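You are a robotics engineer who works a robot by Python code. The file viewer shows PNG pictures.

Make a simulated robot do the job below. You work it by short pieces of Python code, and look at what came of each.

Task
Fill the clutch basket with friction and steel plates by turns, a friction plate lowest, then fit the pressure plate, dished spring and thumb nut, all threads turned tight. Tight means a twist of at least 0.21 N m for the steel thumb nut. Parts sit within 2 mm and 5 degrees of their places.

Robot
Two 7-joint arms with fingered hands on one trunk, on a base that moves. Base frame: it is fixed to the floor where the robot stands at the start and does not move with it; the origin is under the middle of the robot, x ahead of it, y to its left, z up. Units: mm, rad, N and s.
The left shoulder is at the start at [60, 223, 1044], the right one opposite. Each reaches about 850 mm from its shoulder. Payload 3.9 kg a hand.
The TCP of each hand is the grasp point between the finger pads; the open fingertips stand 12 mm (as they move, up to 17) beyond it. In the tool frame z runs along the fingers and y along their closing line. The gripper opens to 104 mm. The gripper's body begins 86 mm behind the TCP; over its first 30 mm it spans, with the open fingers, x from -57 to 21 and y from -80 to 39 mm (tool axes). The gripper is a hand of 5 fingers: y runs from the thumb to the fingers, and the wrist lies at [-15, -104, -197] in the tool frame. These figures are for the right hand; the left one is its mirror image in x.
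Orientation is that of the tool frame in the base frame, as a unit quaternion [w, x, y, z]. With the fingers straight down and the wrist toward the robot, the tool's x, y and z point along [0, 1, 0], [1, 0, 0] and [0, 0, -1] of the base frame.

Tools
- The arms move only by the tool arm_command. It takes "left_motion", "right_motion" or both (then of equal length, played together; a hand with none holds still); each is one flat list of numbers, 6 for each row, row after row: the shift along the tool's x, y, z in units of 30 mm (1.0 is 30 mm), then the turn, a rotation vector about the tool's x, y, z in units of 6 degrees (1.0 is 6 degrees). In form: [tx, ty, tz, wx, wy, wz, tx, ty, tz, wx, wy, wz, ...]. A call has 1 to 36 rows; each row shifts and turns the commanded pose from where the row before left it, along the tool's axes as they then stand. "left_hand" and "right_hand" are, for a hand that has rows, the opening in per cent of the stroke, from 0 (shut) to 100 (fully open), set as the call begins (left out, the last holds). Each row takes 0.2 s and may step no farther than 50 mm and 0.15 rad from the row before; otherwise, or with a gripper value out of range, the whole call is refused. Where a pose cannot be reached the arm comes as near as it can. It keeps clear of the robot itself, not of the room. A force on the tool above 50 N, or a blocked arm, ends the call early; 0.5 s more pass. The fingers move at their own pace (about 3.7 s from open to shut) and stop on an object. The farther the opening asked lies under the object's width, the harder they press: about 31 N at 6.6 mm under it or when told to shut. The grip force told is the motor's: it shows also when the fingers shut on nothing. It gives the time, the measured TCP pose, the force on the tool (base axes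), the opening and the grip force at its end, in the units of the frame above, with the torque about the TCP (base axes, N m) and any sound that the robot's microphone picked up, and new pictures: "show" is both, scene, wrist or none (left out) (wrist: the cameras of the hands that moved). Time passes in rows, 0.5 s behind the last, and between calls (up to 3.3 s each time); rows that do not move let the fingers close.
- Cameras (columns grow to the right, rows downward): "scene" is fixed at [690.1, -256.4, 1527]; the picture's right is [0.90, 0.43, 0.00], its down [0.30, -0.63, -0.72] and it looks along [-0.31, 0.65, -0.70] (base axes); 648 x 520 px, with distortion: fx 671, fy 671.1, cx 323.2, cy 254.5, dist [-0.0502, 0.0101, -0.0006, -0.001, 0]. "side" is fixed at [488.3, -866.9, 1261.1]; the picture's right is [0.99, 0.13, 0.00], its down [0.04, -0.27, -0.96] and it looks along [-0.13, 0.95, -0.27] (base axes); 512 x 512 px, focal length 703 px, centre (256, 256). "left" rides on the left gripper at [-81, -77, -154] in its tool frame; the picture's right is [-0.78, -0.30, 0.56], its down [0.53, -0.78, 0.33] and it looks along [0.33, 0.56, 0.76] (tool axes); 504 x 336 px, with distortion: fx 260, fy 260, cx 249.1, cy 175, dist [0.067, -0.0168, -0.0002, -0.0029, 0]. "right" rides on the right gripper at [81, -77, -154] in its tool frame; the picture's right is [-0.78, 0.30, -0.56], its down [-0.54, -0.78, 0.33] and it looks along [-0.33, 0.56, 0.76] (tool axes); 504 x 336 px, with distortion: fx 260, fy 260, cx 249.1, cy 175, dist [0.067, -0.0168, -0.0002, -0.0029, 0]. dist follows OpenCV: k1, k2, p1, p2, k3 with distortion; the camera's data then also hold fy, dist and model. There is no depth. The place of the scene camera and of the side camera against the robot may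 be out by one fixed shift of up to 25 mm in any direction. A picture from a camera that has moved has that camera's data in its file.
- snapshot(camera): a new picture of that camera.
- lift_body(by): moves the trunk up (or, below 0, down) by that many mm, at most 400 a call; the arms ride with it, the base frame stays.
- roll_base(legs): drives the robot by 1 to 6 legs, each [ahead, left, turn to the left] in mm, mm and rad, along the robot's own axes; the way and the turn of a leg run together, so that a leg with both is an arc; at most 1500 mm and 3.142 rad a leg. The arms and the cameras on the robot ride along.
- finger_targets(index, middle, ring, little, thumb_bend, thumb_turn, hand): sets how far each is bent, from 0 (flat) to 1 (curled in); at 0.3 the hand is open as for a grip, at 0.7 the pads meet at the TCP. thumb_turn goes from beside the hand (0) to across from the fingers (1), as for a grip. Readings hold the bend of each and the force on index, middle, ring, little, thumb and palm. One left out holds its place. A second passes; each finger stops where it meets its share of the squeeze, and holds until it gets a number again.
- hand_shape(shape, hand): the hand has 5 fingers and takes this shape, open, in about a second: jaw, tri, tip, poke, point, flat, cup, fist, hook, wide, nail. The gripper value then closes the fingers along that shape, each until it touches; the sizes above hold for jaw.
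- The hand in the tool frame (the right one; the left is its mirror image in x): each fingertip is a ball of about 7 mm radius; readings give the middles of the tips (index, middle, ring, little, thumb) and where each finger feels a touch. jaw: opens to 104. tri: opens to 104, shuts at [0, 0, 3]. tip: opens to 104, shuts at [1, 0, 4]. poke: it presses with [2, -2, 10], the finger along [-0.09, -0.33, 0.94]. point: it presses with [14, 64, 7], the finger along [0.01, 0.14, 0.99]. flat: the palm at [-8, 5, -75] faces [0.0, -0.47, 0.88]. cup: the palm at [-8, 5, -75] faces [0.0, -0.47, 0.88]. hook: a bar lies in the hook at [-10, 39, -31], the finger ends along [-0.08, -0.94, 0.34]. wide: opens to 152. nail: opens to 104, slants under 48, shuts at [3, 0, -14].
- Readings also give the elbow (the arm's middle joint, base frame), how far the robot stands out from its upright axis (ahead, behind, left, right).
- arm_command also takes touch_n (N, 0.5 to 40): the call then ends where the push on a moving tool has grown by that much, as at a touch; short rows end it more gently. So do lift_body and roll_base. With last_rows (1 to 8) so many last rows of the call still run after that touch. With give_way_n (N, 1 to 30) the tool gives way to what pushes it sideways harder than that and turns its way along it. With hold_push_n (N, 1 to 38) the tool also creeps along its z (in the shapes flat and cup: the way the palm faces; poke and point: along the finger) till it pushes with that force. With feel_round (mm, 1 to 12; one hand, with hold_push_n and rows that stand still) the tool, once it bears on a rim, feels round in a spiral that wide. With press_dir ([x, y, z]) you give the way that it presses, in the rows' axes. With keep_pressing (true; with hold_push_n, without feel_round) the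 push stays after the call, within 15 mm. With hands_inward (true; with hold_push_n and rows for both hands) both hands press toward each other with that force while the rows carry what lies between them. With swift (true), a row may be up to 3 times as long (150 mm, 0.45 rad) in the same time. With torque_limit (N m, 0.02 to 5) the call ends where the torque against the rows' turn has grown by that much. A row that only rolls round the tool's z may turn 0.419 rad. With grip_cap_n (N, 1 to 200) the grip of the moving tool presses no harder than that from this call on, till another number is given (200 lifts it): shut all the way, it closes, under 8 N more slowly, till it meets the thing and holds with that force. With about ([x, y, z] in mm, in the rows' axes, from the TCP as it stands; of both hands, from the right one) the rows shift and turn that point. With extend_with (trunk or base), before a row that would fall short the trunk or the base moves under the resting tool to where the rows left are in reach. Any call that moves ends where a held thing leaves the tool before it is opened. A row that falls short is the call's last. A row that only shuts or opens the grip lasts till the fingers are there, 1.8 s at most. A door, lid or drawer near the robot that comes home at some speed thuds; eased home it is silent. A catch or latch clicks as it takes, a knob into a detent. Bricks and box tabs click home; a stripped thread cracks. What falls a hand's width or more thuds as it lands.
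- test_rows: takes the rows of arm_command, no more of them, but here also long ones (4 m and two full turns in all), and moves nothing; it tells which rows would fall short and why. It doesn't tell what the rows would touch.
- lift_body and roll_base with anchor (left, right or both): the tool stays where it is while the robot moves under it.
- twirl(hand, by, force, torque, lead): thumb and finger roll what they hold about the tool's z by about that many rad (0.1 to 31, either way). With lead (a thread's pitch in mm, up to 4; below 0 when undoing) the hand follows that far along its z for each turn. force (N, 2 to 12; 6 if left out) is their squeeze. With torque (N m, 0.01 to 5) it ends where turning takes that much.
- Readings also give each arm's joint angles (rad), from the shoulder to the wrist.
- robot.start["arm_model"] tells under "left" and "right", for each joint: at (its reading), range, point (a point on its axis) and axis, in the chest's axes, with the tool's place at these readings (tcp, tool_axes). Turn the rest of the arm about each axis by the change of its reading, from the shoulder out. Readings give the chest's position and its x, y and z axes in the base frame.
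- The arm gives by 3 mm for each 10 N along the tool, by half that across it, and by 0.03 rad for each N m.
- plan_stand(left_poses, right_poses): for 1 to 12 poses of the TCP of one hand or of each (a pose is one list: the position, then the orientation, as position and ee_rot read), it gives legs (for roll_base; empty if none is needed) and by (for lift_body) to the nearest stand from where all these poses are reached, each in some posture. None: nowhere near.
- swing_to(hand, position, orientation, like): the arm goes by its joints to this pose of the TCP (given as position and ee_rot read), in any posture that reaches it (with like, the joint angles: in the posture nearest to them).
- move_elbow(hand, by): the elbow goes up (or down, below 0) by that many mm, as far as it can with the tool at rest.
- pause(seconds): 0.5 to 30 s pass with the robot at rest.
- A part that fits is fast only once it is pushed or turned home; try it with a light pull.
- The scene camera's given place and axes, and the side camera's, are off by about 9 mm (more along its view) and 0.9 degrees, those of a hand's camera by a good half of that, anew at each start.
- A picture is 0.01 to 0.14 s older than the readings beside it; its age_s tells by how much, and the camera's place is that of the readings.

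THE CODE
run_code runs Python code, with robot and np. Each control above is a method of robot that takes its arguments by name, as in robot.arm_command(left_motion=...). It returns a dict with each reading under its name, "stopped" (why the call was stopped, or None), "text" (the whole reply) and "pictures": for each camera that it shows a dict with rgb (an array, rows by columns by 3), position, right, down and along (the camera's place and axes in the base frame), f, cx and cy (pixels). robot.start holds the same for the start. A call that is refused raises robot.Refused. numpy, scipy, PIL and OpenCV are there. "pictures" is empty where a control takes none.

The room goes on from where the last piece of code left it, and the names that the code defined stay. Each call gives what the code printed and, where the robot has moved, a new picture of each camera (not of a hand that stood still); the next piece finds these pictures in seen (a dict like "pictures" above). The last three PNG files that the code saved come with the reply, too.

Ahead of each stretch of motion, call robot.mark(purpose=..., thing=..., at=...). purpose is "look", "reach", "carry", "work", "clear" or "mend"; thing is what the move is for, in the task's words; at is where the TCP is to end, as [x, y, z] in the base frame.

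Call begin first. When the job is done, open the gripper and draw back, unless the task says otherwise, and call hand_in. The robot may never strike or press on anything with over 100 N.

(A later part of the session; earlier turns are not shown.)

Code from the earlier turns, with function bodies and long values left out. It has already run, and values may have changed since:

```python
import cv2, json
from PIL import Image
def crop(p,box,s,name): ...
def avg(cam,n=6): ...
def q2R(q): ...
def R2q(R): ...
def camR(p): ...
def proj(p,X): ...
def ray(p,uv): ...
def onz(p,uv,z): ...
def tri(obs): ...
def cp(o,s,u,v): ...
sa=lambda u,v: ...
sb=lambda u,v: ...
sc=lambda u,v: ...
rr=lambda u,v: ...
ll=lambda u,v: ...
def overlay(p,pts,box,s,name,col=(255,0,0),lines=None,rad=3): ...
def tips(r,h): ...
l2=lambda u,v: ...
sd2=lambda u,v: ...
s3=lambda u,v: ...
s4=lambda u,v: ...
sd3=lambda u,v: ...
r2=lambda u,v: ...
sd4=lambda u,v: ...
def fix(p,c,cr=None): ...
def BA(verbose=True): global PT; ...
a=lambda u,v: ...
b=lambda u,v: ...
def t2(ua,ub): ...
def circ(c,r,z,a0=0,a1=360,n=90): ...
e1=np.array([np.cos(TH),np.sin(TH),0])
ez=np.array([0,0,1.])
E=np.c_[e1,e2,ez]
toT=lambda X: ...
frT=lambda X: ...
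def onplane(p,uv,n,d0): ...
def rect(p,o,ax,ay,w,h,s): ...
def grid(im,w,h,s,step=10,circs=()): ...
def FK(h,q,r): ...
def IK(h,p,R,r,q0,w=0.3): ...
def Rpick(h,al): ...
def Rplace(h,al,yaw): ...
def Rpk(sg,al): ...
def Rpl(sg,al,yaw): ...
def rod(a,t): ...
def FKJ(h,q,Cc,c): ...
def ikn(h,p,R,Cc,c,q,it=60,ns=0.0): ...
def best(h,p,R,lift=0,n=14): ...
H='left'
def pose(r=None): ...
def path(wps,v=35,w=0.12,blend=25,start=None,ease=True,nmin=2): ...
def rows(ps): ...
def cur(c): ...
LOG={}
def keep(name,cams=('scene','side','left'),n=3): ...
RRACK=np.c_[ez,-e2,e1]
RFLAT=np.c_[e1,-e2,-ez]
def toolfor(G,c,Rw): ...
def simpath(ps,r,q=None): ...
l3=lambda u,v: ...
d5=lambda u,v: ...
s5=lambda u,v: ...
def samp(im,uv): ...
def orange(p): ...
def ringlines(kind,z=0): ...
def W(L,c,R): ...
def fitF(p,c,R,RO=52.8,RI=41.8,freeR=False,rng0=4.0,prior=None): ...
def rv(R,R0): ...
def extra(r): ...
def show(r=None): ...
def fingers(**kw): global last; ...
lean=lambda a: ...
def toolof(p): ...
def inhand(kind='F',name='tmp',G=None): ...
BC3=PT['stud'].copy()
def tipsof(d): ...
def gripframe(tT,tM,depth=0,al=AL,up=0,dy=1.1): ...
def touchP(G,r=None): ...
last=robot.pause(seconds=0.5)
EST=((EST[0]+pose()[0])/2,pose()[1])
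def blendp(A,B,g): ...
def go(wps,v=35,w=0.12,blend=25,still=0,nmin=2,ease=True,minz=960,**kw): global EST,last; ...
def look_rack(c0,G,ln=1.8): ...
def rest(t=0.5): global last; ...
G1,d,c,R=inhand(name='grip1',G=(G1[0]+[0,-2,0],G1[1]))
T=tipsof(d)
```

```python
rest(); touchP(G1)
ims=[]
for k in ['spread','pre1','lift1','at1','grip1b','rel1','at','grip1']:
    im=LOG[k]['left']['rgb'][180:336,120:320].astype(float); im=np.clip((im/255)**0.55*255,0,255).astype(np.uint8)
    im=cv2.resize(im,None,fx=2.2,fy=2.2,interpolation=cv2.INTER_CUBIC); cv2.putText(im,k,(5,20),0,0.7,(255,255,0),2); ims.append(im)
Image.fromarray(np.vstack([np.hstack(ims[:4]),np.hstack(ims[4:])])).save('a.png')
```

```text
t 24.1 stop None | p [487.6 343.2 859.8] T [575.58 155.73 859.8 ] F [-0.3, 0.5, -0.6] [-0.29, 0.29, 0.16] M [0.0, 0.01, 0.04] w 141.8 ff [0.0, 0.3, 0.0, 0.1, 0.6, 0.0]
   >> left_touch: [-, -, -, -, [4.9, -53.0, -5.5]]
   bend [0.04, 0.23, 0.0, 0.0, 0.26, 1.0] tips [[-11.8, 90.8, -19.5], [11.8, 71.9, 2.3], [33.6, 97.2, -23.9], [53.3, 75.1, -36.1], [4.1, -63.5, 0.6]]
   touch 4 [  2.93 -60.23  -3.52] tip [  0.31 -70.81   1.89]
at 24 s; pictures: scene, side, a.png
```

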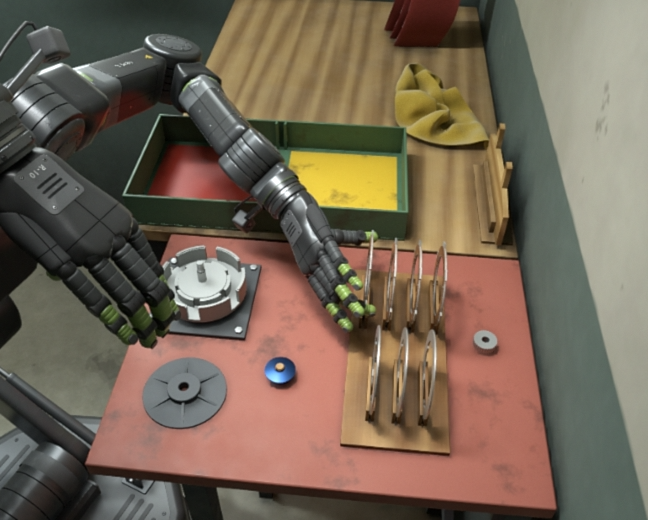

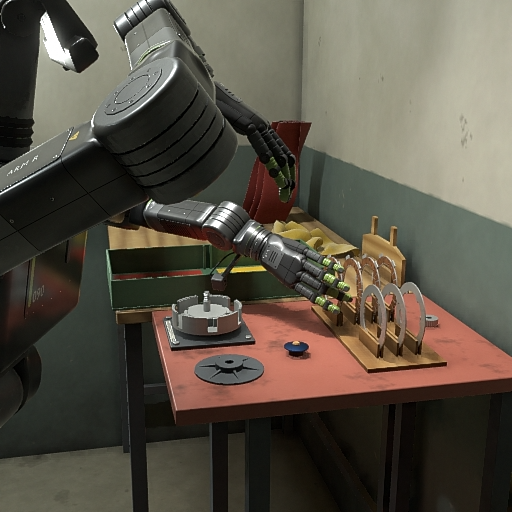

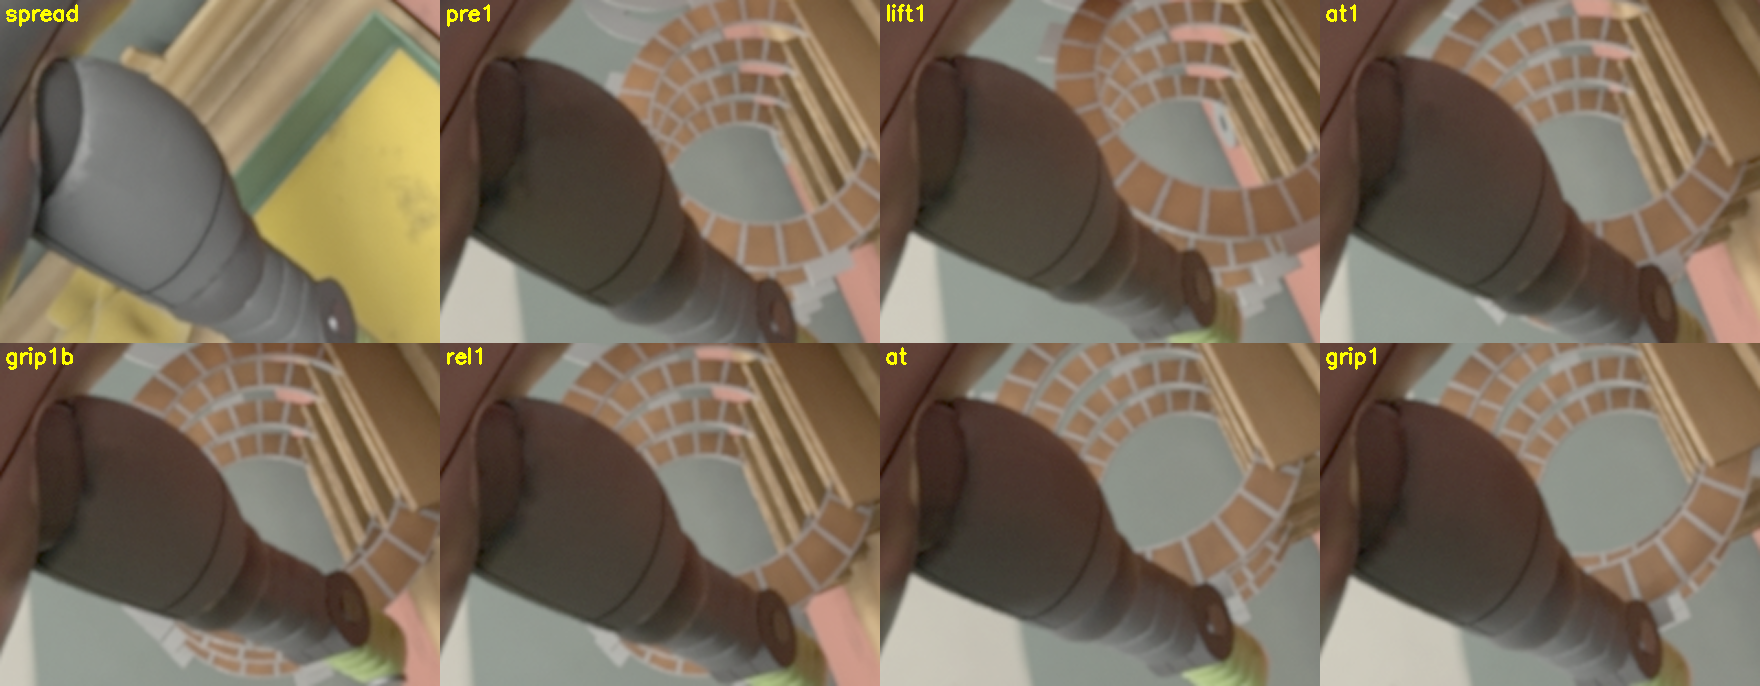

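```python
fingers(thumb_bend=0.36)
rest()
G1,d,c,R=inhand(name='grip1',G=G1); touchP(G1); print(rv(R,RRACK))
T=tipsof(d)
overlay(fix(d['left'],'left'),T,(150,100,400,336),5,'b.png',lines=W(ringlines('F',-1.6),c,R))
```

```text
t 25.5 stop None | p [487.4 343.2 859.7] T [575.39 155.8  859.7 ] F [-0.3, -0.2, 0.2] [-0.26, 0.25, 0.06] M [0.0, 0.01, 0.04] w 140.0 ff [0.0, 0.5, 0.0, 0.0, 0.7, 0.0]
   >> left_touch: [-, [9.5, 66.5, -4.3], -, -, [0.5, -52.9, -4.2]]
   bend [0.04, 0.23, 0.0, 0.0, 0.28, 0.98] tips [[-11.8, 90.8, -19.5], [11.8, 71.9, 2.3], [33.6, 97.2, -23.9], [53.3, 75.1, -36.1], [1.1, -61.7, 0.7]] grip 0.1
t 26.0 stop None | p [486.3 343.3 860.4] T [574.39 156.27 860.4 ] F [-0.8, 1.0, 0.1] [-0.63, -0.06, -0.39] M [-0.02, -0.03, 0.02] w 139.9 ff [0.1, 0.7, 0.0, 0.0, 1.4, 0.0]
   >> left_touch: [-, [10.7, 66.6, -4.0], -, -, [2.5, -52.6, -3.9]]
   bend [0.04, 0.23, 0.0, 0.0, 0.25, 1.0] tips [[-11.8, 90.8, -19.5], [11.8, 71.9, 2.3], [33.6, 97.2, -23.9], [53.3, 75.1, -36.1], [0.8, -61.8, 0.1]]
  fitF n [31 19 24] med 0.06 shrink -0.17
  ring world T [573.32 148.95 863.96] in tool [ 4.86  7.13 -1.84] [-0.47 -0.11  0.72]
   touch 1 [ 2.64 59.74 -0.02] tip [ 0.99 64.97  6.22]
   touch 4 [  2.18 -59.71  -2.6 ] tip [ -0.34 -69.07   0.51]
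[ 0.55  1.56 -0.32]
at 26 s; pictures: scene, side, b.png
```

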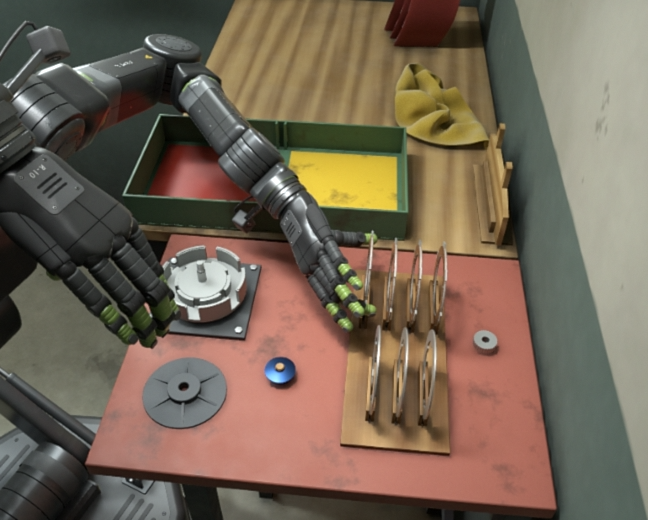

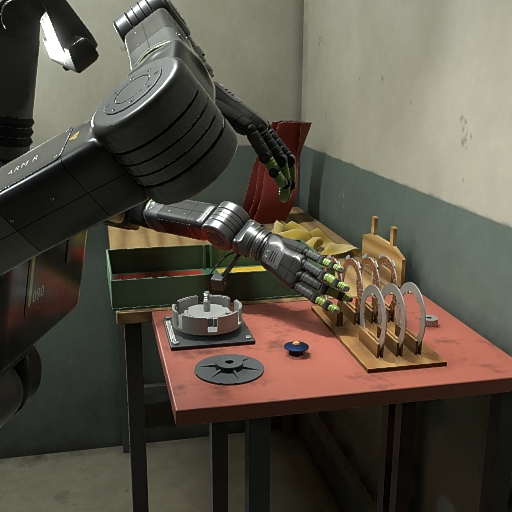

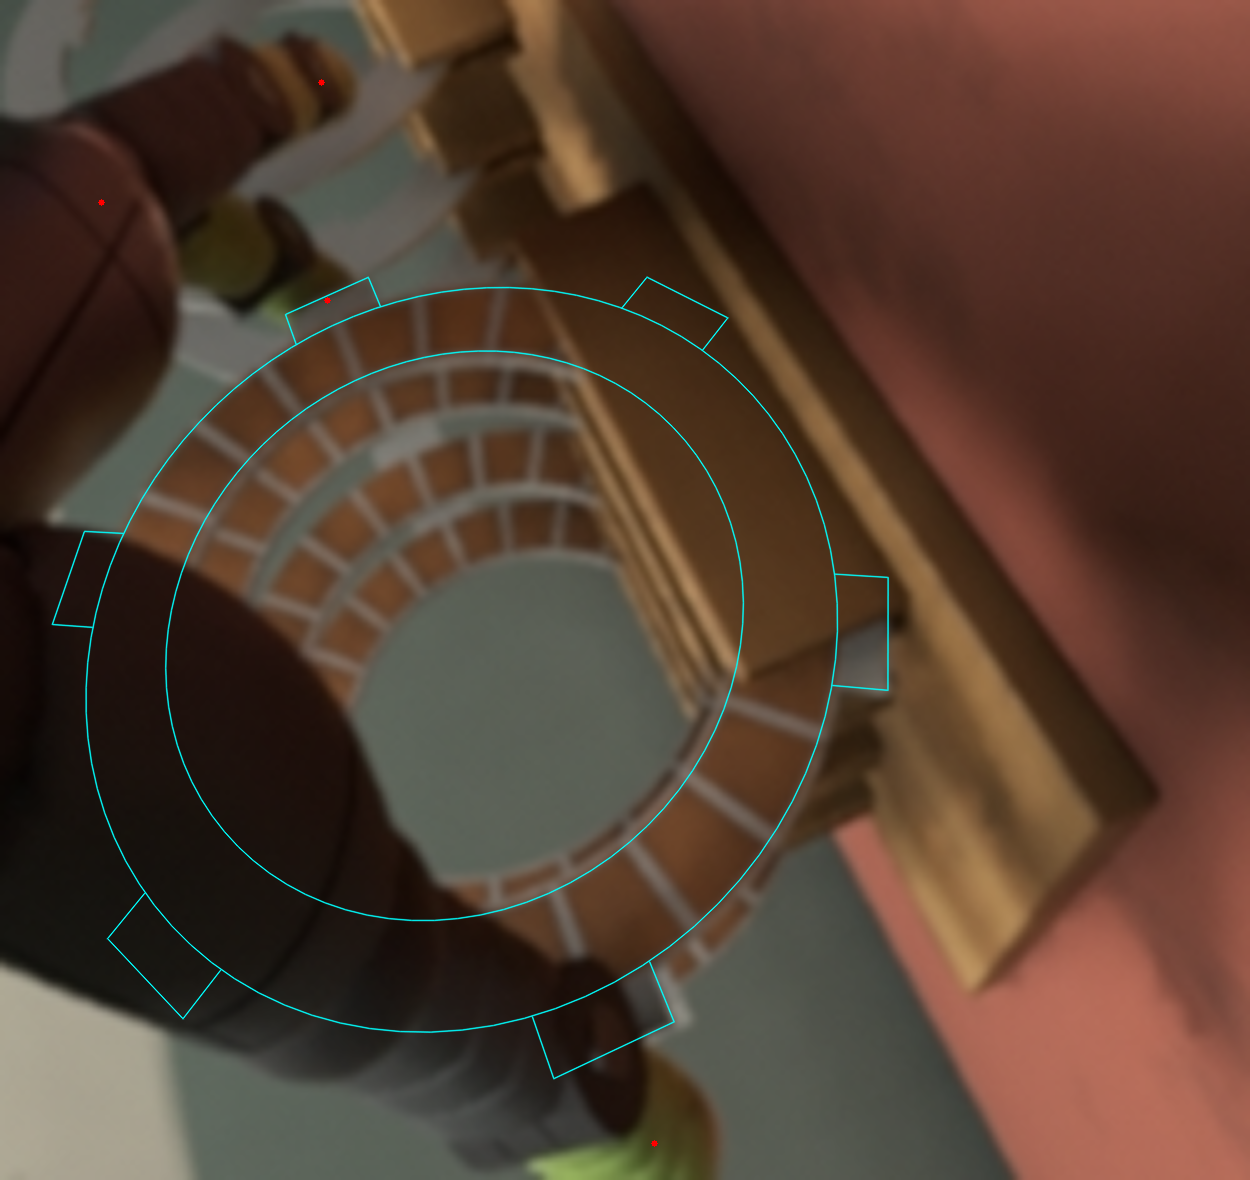

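```python
rest(1.0); touchP(G1)
```

```text
t 27.0 stop None | p [486.2 342.6 859.6] T [574.05 155.65 859.6 ] F [-0.7, -0.4, 0.4] [-0.43, -0.08, -0.19] M [-0.04, -0.02, -0.01] w 140.5 ff [0.1, 0.9, 0.0, 0.1, 0.9, 0.0]
   >> left_touch: [-, [10.9, 64.8, -3.5], -, -, [0.1, -53.0, -3.5]]
   bend [0.04, 0.23, 0.0, 0.0, 0.26, 1.0] tips [[-11.8, 90.8, -19.5], [12.3, 70.3, 2.4], [33.6, 97.2, -23.9], [53.3, 75.1, -36.1], [-2.0, -63.2, -0.2]]
   touch 1 [ 2.75 57.94  0.53] tip [ 1.51 63.4   6.5 ]
   touch 4 [ -0.17 -60.26  -3.12] tip [ -2.73 -70.62  -0.81]
at 27 s; pictures: scene, side
```

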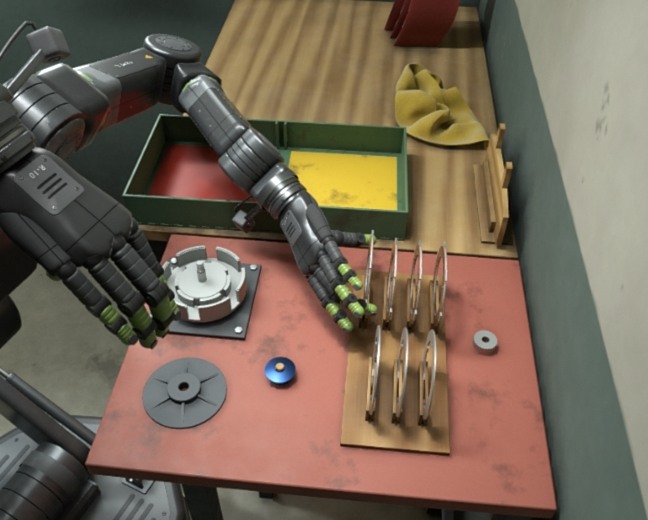

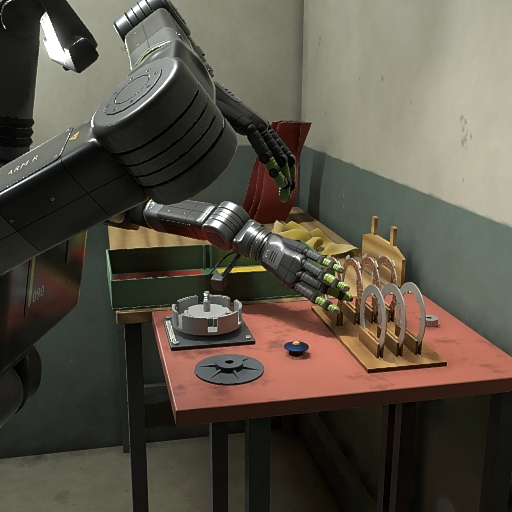

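```python
fingers(middle=0.30,thumb_bend=0.40); touchP(G1)
rest(); 
G1,d,c,R=inhand(name='grip1',G=G1); touchP(G1); print(rv(R,RRACK))
T=tipsof(d)
overlay(fix(d['left'],'left'),T,(150,100,400,336),5,'b.png',lines=W(ringlines('F',-1.6),c,R))
```

```text
t 28.3 stop None | p [485.9 343.  859.6] T [573.91 156.13 859.6 ] F [-0.6, -0.1, -0.7] [-0.2, -0.08, 0.38] M [-0.02, 0.02, 0.03] w 141.0 ff [0.1, 1.6, 0.0, 0.1, 2.3, 0.0]
   >> left_touch: [-, [9.1, 63.5, -3.7], -, -, [0.1, -55.4, -3.0]]
   bend [0.04, 0.24, 0.0, 0.0, 0.26, 0.99] tips [[-11.8, 90.8, -19.5], [9.4, 68.2, 2.6], [33.6, 97.2, -23.9], [53.3, 75.1, -36.1], [-0.8, -62.9, -0.8]] grip 2.2
   touch 1 [ 1.23 56.55 -0.33] tip [-1.12 61.13  5.61]
   touch 4 [ -0.21 -62.66  -2.65] tip [ -1.42 -70.24  -0.92]
t 28.9 stop None | p [486.  343.  859.6] T [574.   156.09 859.6 ] F [-0.7, 0.4, 0.6] [-1.0, 0.06, 0.39] M [-0.03, -0.02, 0.06] w 141.0 ff [0.0, 1.7, 0.0, 0.0, 2.2, 0.0]
   >> left_touch: [-, [8.8, 63.3, -3.4], -, -, [0.1, -54.5, -3.6]]
   bend [0.04, 0.24, 0.0, 0.0, 0.26, 0.99] tips [[-11.8, 90.8, -19.5], [9.4, 68.2, 2.6], [33.6, 97.2, -23.9], [53.3, 75.1, -36.1], [-0.8, -62.9, -0.8]]
  fitF n [30 20 23] med 0.08 shrink -0.2
  ring world T [573.02 151.12 864.28] in tool [ 4.38  4.7  -1.91] [-0.52 -0.08  0.61]
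   touch 1 [ 1.02 58.78  0.14] tip [-0.97 63.58  5.91]
   touch 4 [  0.34 -59.3   -3.04] tip [ -1.02 -67.79  -0.76]
[ 0.37  1.65 -0.32]
at 29 s; pictures: scene, side, b.png
```

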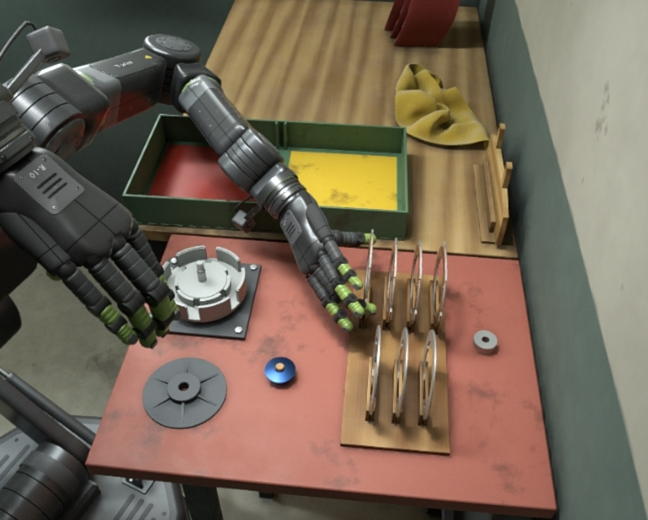

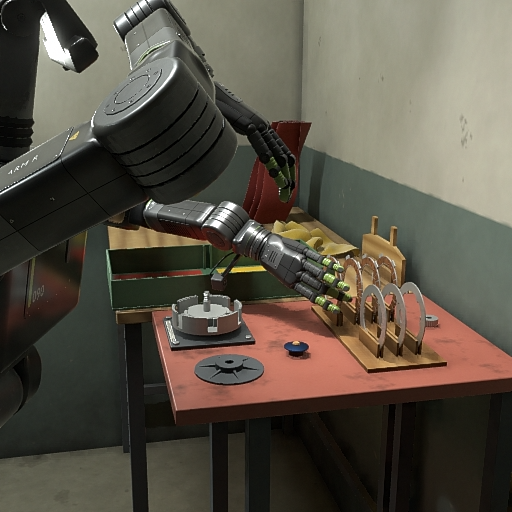

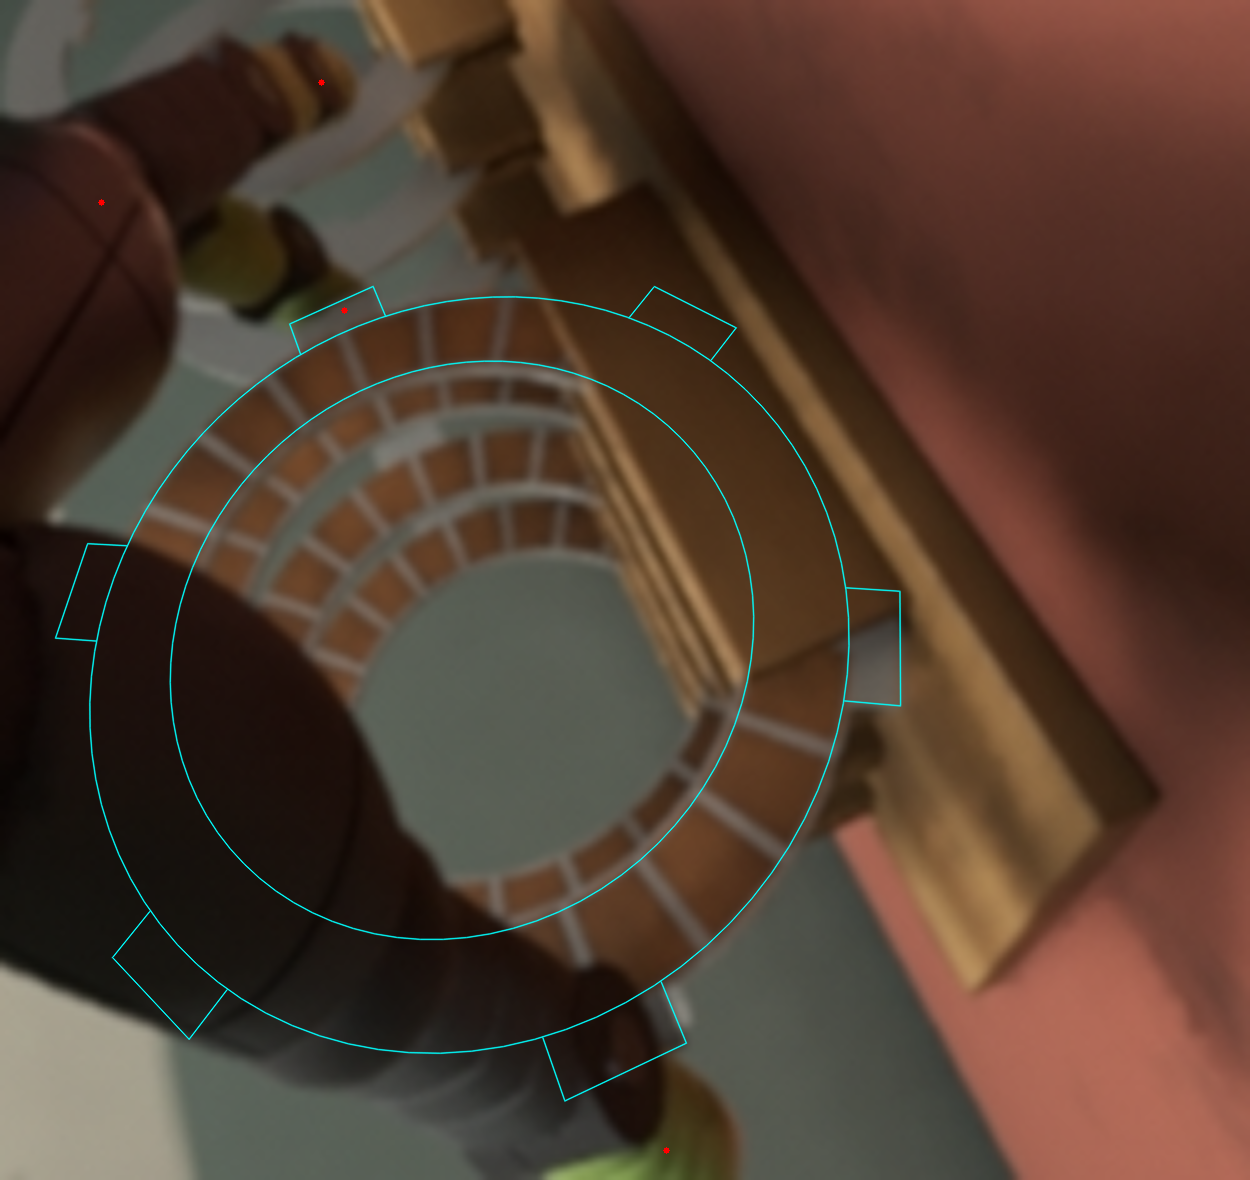

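```python
pb,Rb=toolfor(G1,[BC3[0],BC3[1],830],RFLAT)
robot.mark(purpose='carry',thing='friction plate',at=[float(x) for x in pb])
p,R=EST
go([(p-2*e1+1.5*ez,R),(p-2.5*e1+18*ez,R)],v=5,blend=2,minz=945)
print(last['left_fingertips'])
G1,d,c,R=inhand(name='lift1',G=G1); touchP(G1); print(rv(R,RRACK))
```

```text
t 30.3 stop None | p [485.  340.5 877. ] T [572.21 154.09 877.  ] F [-0.6, 0.0, -0.4]  M [0.02, -0.01, 0.03] w 140.8 ff [0.2, 1.5, 0.0, 0.1, 1.7, 0.0]
   >> left_touch: [-, [8.7, 63.9, -3.5], -, -, [-0.5, -54.7, -1.0]]
   rows 6 errT [ 0.26 -1.75 -0.36] [-0.01 -0.13 -0.04] q [-0.37  1.3   0.41  2.36  0.67 -0.54 -0.69] elbow [35.8, 540.7, 968.5] pred [ 32. 541. 970.]
[[-11.8, 90.8, -19.5], [9.4, 68.2, 2.6], [33.6, 97.2, -23.9], [53.3, 75.1, -36.1], [-0.8, -62.9, -0.8]]
  fitF n [44 25 34] med 0.07 shrink -0.28
  ring world T [572.72 149.93 881.37] in tool [ 4.27  4.85 -0.59] [-1.45  1.09  1.22]
   touch 1 [ 2.17 59.25 -0.18] tip [ 0.2  63.38  5.76]
   touch 4 [ -1.16 -59.65  -3.01] tip [ -1.09 -67.86  -3.04]
[ 0.92  0.56 -1.32]
at 30 s; pictures: scene, left, side
```

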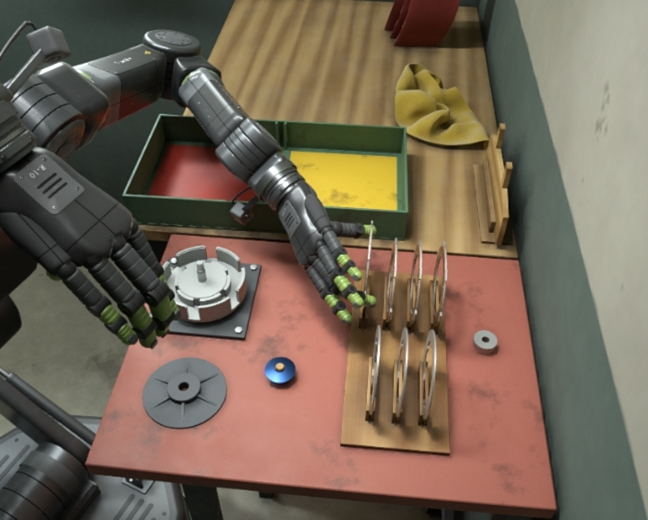

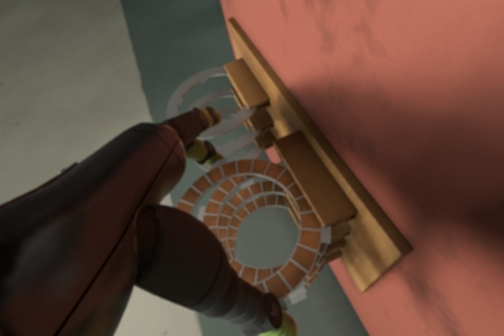

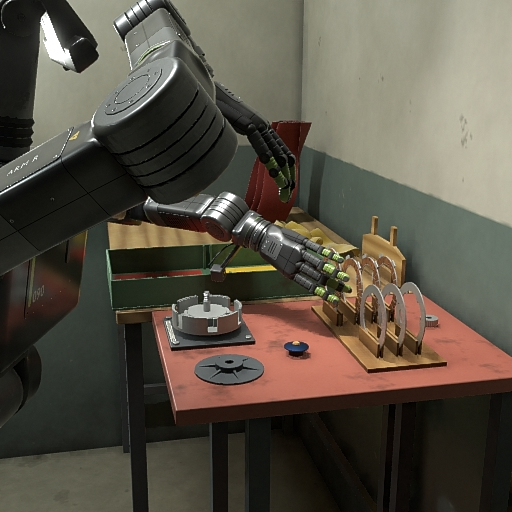

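```python
rest(1.5)
G1,d,c,R=inhand(name='lift1',G=G1); touchP(G1); print(rv(R,RRACK))
```

```text
t 31.8 stop None | p [485.  340.4 876.9] T [572.17 153.99 876.9 ] F [-0.2, 0.8, -0.3] [-0.07, 0.27, -0.24] M [0.02, -0.03, 0.03] w 140.8 ff [0.1, 1.6, 0.0, 0.0, 1.5, 0.1]
   >> left_touch: [-, [8.9, 63.8, -3.6], -, -, [-0.3, -54.6, -0.6]]
   bend [0.04, 0.24, 0.0, 0.0, 0.27, 0.99] tips [[-11.8, 90.8, -19.5], [9.4, 68.2, 2.6], [33.6, 97.2, -23.9], [53.3, 75.1, -36.1], [-0.8, -62.9, -0.8]]
  fitF n [44 25 34] med 0.07 shrink -0.28
  ring world T [572.52 149.95 881.34] in tool [ 4.32  4.76 -0.79] [-1.26  1.09  1.29]
   touch 1 [ 2.34 59.24 -0.22] tip [ 0.15 63.48  5.71]
   touch 4 [ -1.35 -59.48  -2.2 ] tip [ -1.31 -67.79  -2.65]
[ 0.99  0.54 -1.15]
at 32 s; pictures: scene, side
```

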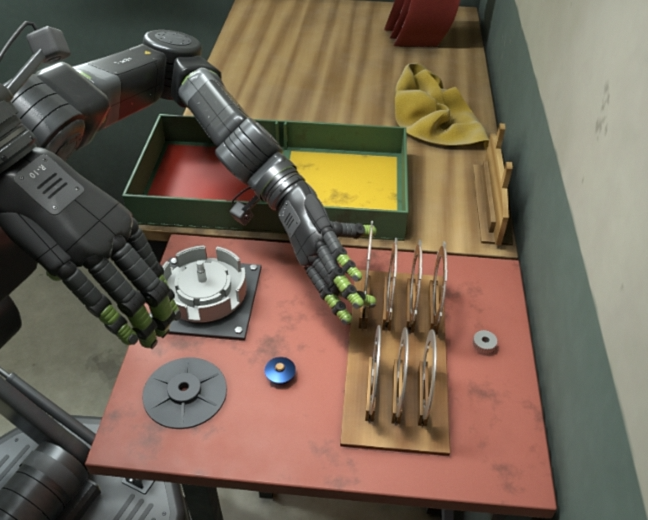

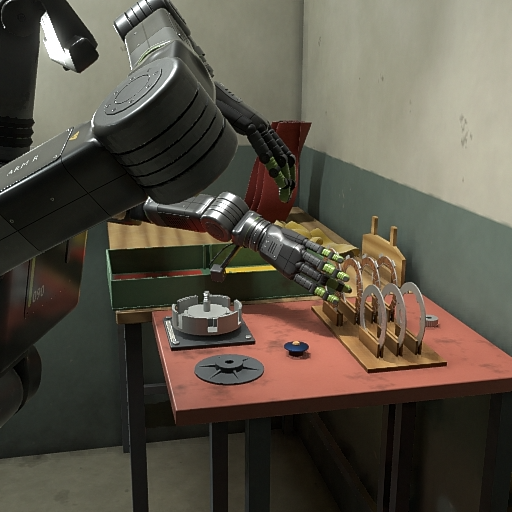

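```python
BT=toT(BC3)[:2]
def over(G,z,dx=0,dy=0,Rw=None): return toolfor(G,frT([BT[0]+dx,BT[1]+dy,z]),RFLAT if Rw is None else Rw)
p,R=EST
go([(p+25*ez-2*e1,R),toolfor(G1,frT([470,143,928]),lean(50)),over(G1,905,4),over(G1,864)],v=25,w=0.1,blend=25,minz=945)
G1,d,c,R=inhand(name='hov1',G=G1); touchP(G1); print(rv(R,RFLAT))
T=tipsof(d)
overlay(fix(d['left'],'left'),T,(130,90,400,336),5,'b.png',lines=W(ringlines('F',-1.6),c,R))
```

```text
t 32.7 stop stopped in row 4 (left hand): the held thing left the tool; the commanded pose is now the measured one | p [469.6 334.9 905.1] T [555.82 154.09 905.1 ] F [-0.4, 0.0, -0.3]  M [0.0, 0.0, 0.01] w 138.7 ff [0.0, 0.0, 0.0, 0.0, 0.1, 0.0]
   >> stopped in row 4 (left hand): the held thing left the tool; the commanded pose is now the measured one
   rows 21 errT [214.71  11.68  40.08] [ -0.27 -82.34  -1.84] q [-0.44  1.35  0.64  2.4   0.99 -0.68 -0.76] elbow [40.7, 545.9, 990.8] pred [  82.  550. 1049.]
  fitF n [5 6 6] med 0.08 shrink 0.19
  ring world T [548.37 154.34 912.42] in tool [  1.35   0.24 -10.54] [4.85 4.02 0.06]
no touch
[  4.02 -85.38   3.7 ]
at 33 s; pictures: scene, left, side, b.png
```

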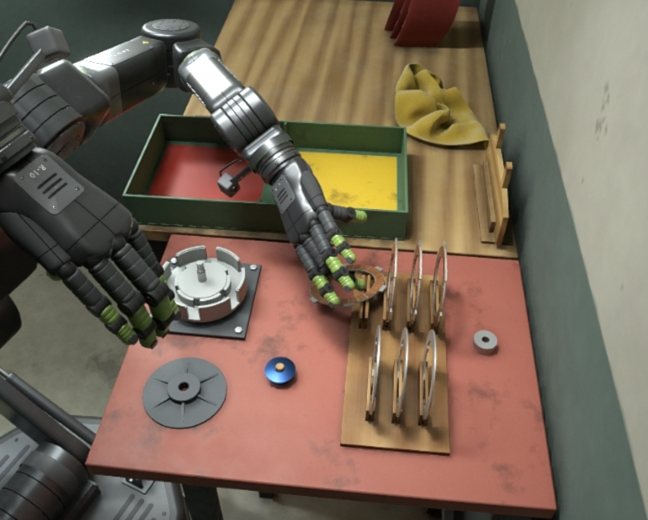

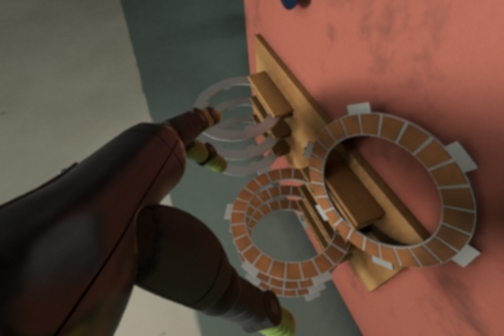

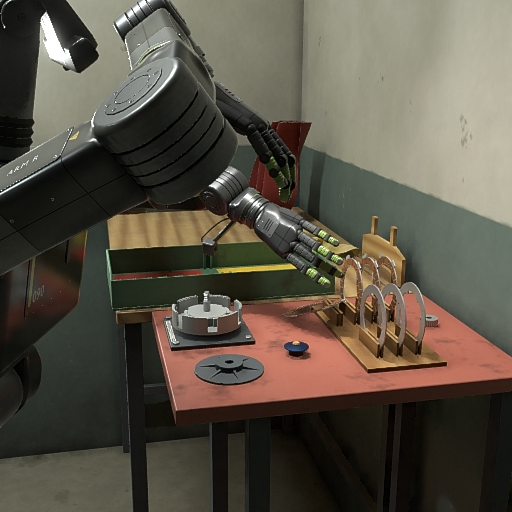

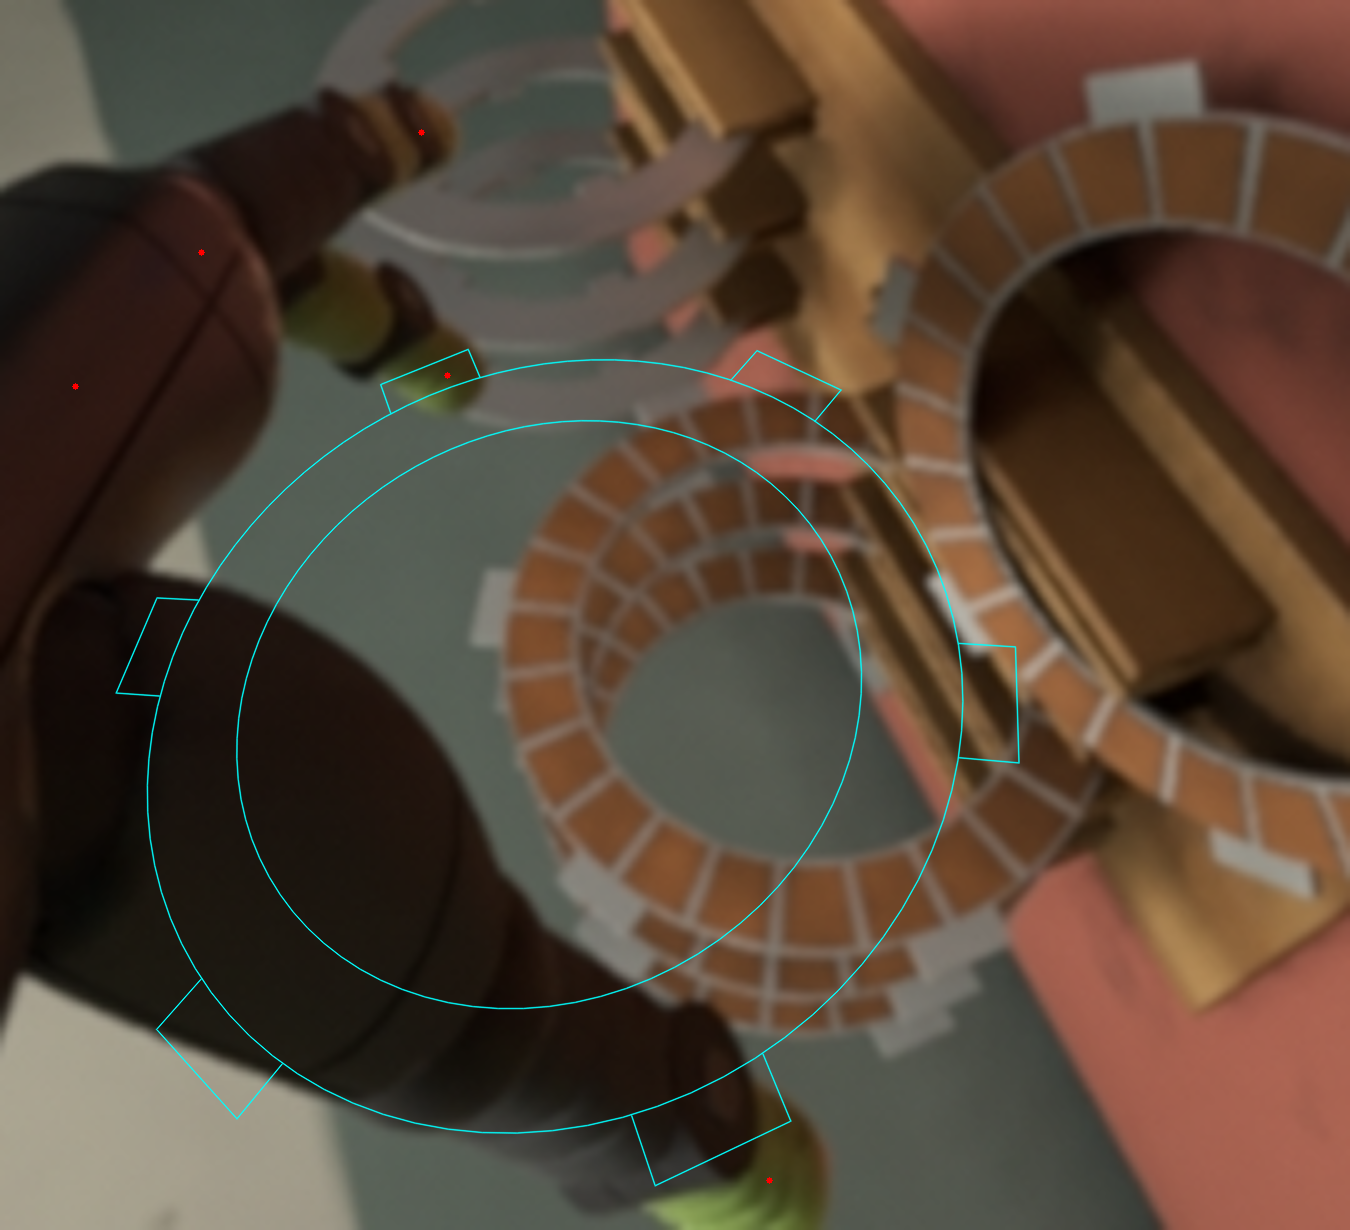

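```python
d=LOG['hov1']; Lc=fix(d['left'],'left')
print(last['text'])
l4=lambda u,v:cp((130,90),5,u,v)
# tab ends, in order round the ring
uv=np.array([l4(1143,70),[467,153],[470,261],l4(1262,862),l4(945,615),l4(885,300)],float)
K=np.array([[260,0,249.1],[0,260,175],[0,0,1.]])
bestc=None
for sg in (1,-1):
    X=np.array([[59.5*np.cos(np.radians(90+sg*60*k)),59.5*np.sin(np.radians(90+sg*60*k)),-1.6] for k in range(6)])
    ok,rvec,t=cv2.solvePnP(X,uv,K,np.array(Lc['dist']),flags=cv2.SOLVEPNP_ITERATIVE)
    R=camR(Lc)@cv2.Rodrigues(rvec)[0]; c=Lc['position']+camR(Lc)@t.ravel()
    if R[2,2]<0: bestc=(c,R)
c,R=fitF(Lc,*bestc); cF,RF=c,R
print(toT(c),'axes in T',(E.T@R).T,'tilt',np.degrees(np.arccos(-R[2,2])))
for k in range(6):
    t=np.radians(90+60*k); print(k,toT(c+R@[56*np.cos(t),56*np.sin(t),0]))
L=W(ringlines('F',-1.6),c,R)
overlay(Lc,None,(270,80,504,300),5,'a.png',lines=L)
overlay(fix(d['scene'],'scene'),None,(290,200,460,345),8,'b.png',lines=L)
overlay(fix(d['side'],'side'),None,(270,225,410,345),9,'c.png',lines=L)
```

```text
clock: 32.7
left_position: [469.6, 334.9, 905.1]
left_ee_rot: [-0.109, 0.86, 0.125, 0.482]
left_wrist_force: [-0.4, 0.0, -0.3]
left_ft_torque: [0.0, 0.0, 0.01]
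left_gripper_width: 138.7
left_finger_force: 0.0
left_shape: fingers
left_bend: [0.04, 0.26, 0.0, 0.0, 0.29, 0.99]
left_finger forces: [0.0, 0.0, 0.0, 0.0, 0.1, 0.0]
left_fingertips: [[-11.8, 90.8, -19.5], [10.1, 65.6, 3.3], [33.6, 97.2, -23.9], [53.3, 75.1, -36.1], [-1.1, -61.2, 0.8]]
left_joint angles: [-0.44, 1.353, 0.644, 2.398, 0.993, -0.684, -0.764]
left_elbow: [40.7, 545.9, 990.8]
right_position: [369.4, 7.3, 1093.1]
right_ee_rot: [0.0, 0.708, 0.706, -0.001]
right_wrist_force: [0.0, -0.2, -0.2]
right_ft_torque: [-0.02, 0.0, 0.02]
right_gripper_width: 103.5
right_finger_force: 0.1
right_shape: jaw
right_bend: [0.3, 0.3, 0.3, 0.3, 0.3, 0.97]
right_finger forces: [0.0, 0.1, 0.0, 0.1, 0.0, 0.0]
right_fingertips: [[6.4, 57.7, 3.0], [-10.7, 58.5, 4.5], [-28.0, 59.1, -0.2], [-42.9, 56.6, -18.9], [-0.2, -59.1, 2.2]]
right_joint angles: [2.196, 0.251, -1.119, 1.974, -1.597, 2.011, -1.466]
right_elbow: [344.6, -288.6, 1192.1]
left joints allow a turn about the tool's z of: [3.316, -1.571]
trunk travel left (down, up): [-170.0, 221.0]
robot x, y, heading: [-1.2, 2.9, -0.001]
stands out: [511.0, 425.0, 625.0, 348.0]
chest position: [22.6, 6.1, 1053.1]
chest axes: [[0.9842, -0.0029, -0.177], [0.002, 1.0, -0.0054], [0.177, 0.0049, 0.9842]]
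stopped in row 4 (left hand): the held thing left the tool; the commanded pose is now the measured one
  fitF n [72 29 48] med 0.07 shrink -0.28
[546.61 167.7  821.29] axes in T [[ 0.57 -0.74  0.34]
 [-0.79 -0.61 -0.01]
 [ 0.22 -0.27 -0.94]] tilt 20.168191811307512
0 [502.33 133.43 820.65]
1 [496.76 186.69 804.26]
2 [541.04 220.96 804.9 ]
3 [590.9  201.98 821.93]
4 [596.47 148.72 838.32]
5 [552.18 114.45 837.68]
at 33 s; pictures: a.png, b.png, c.png
```

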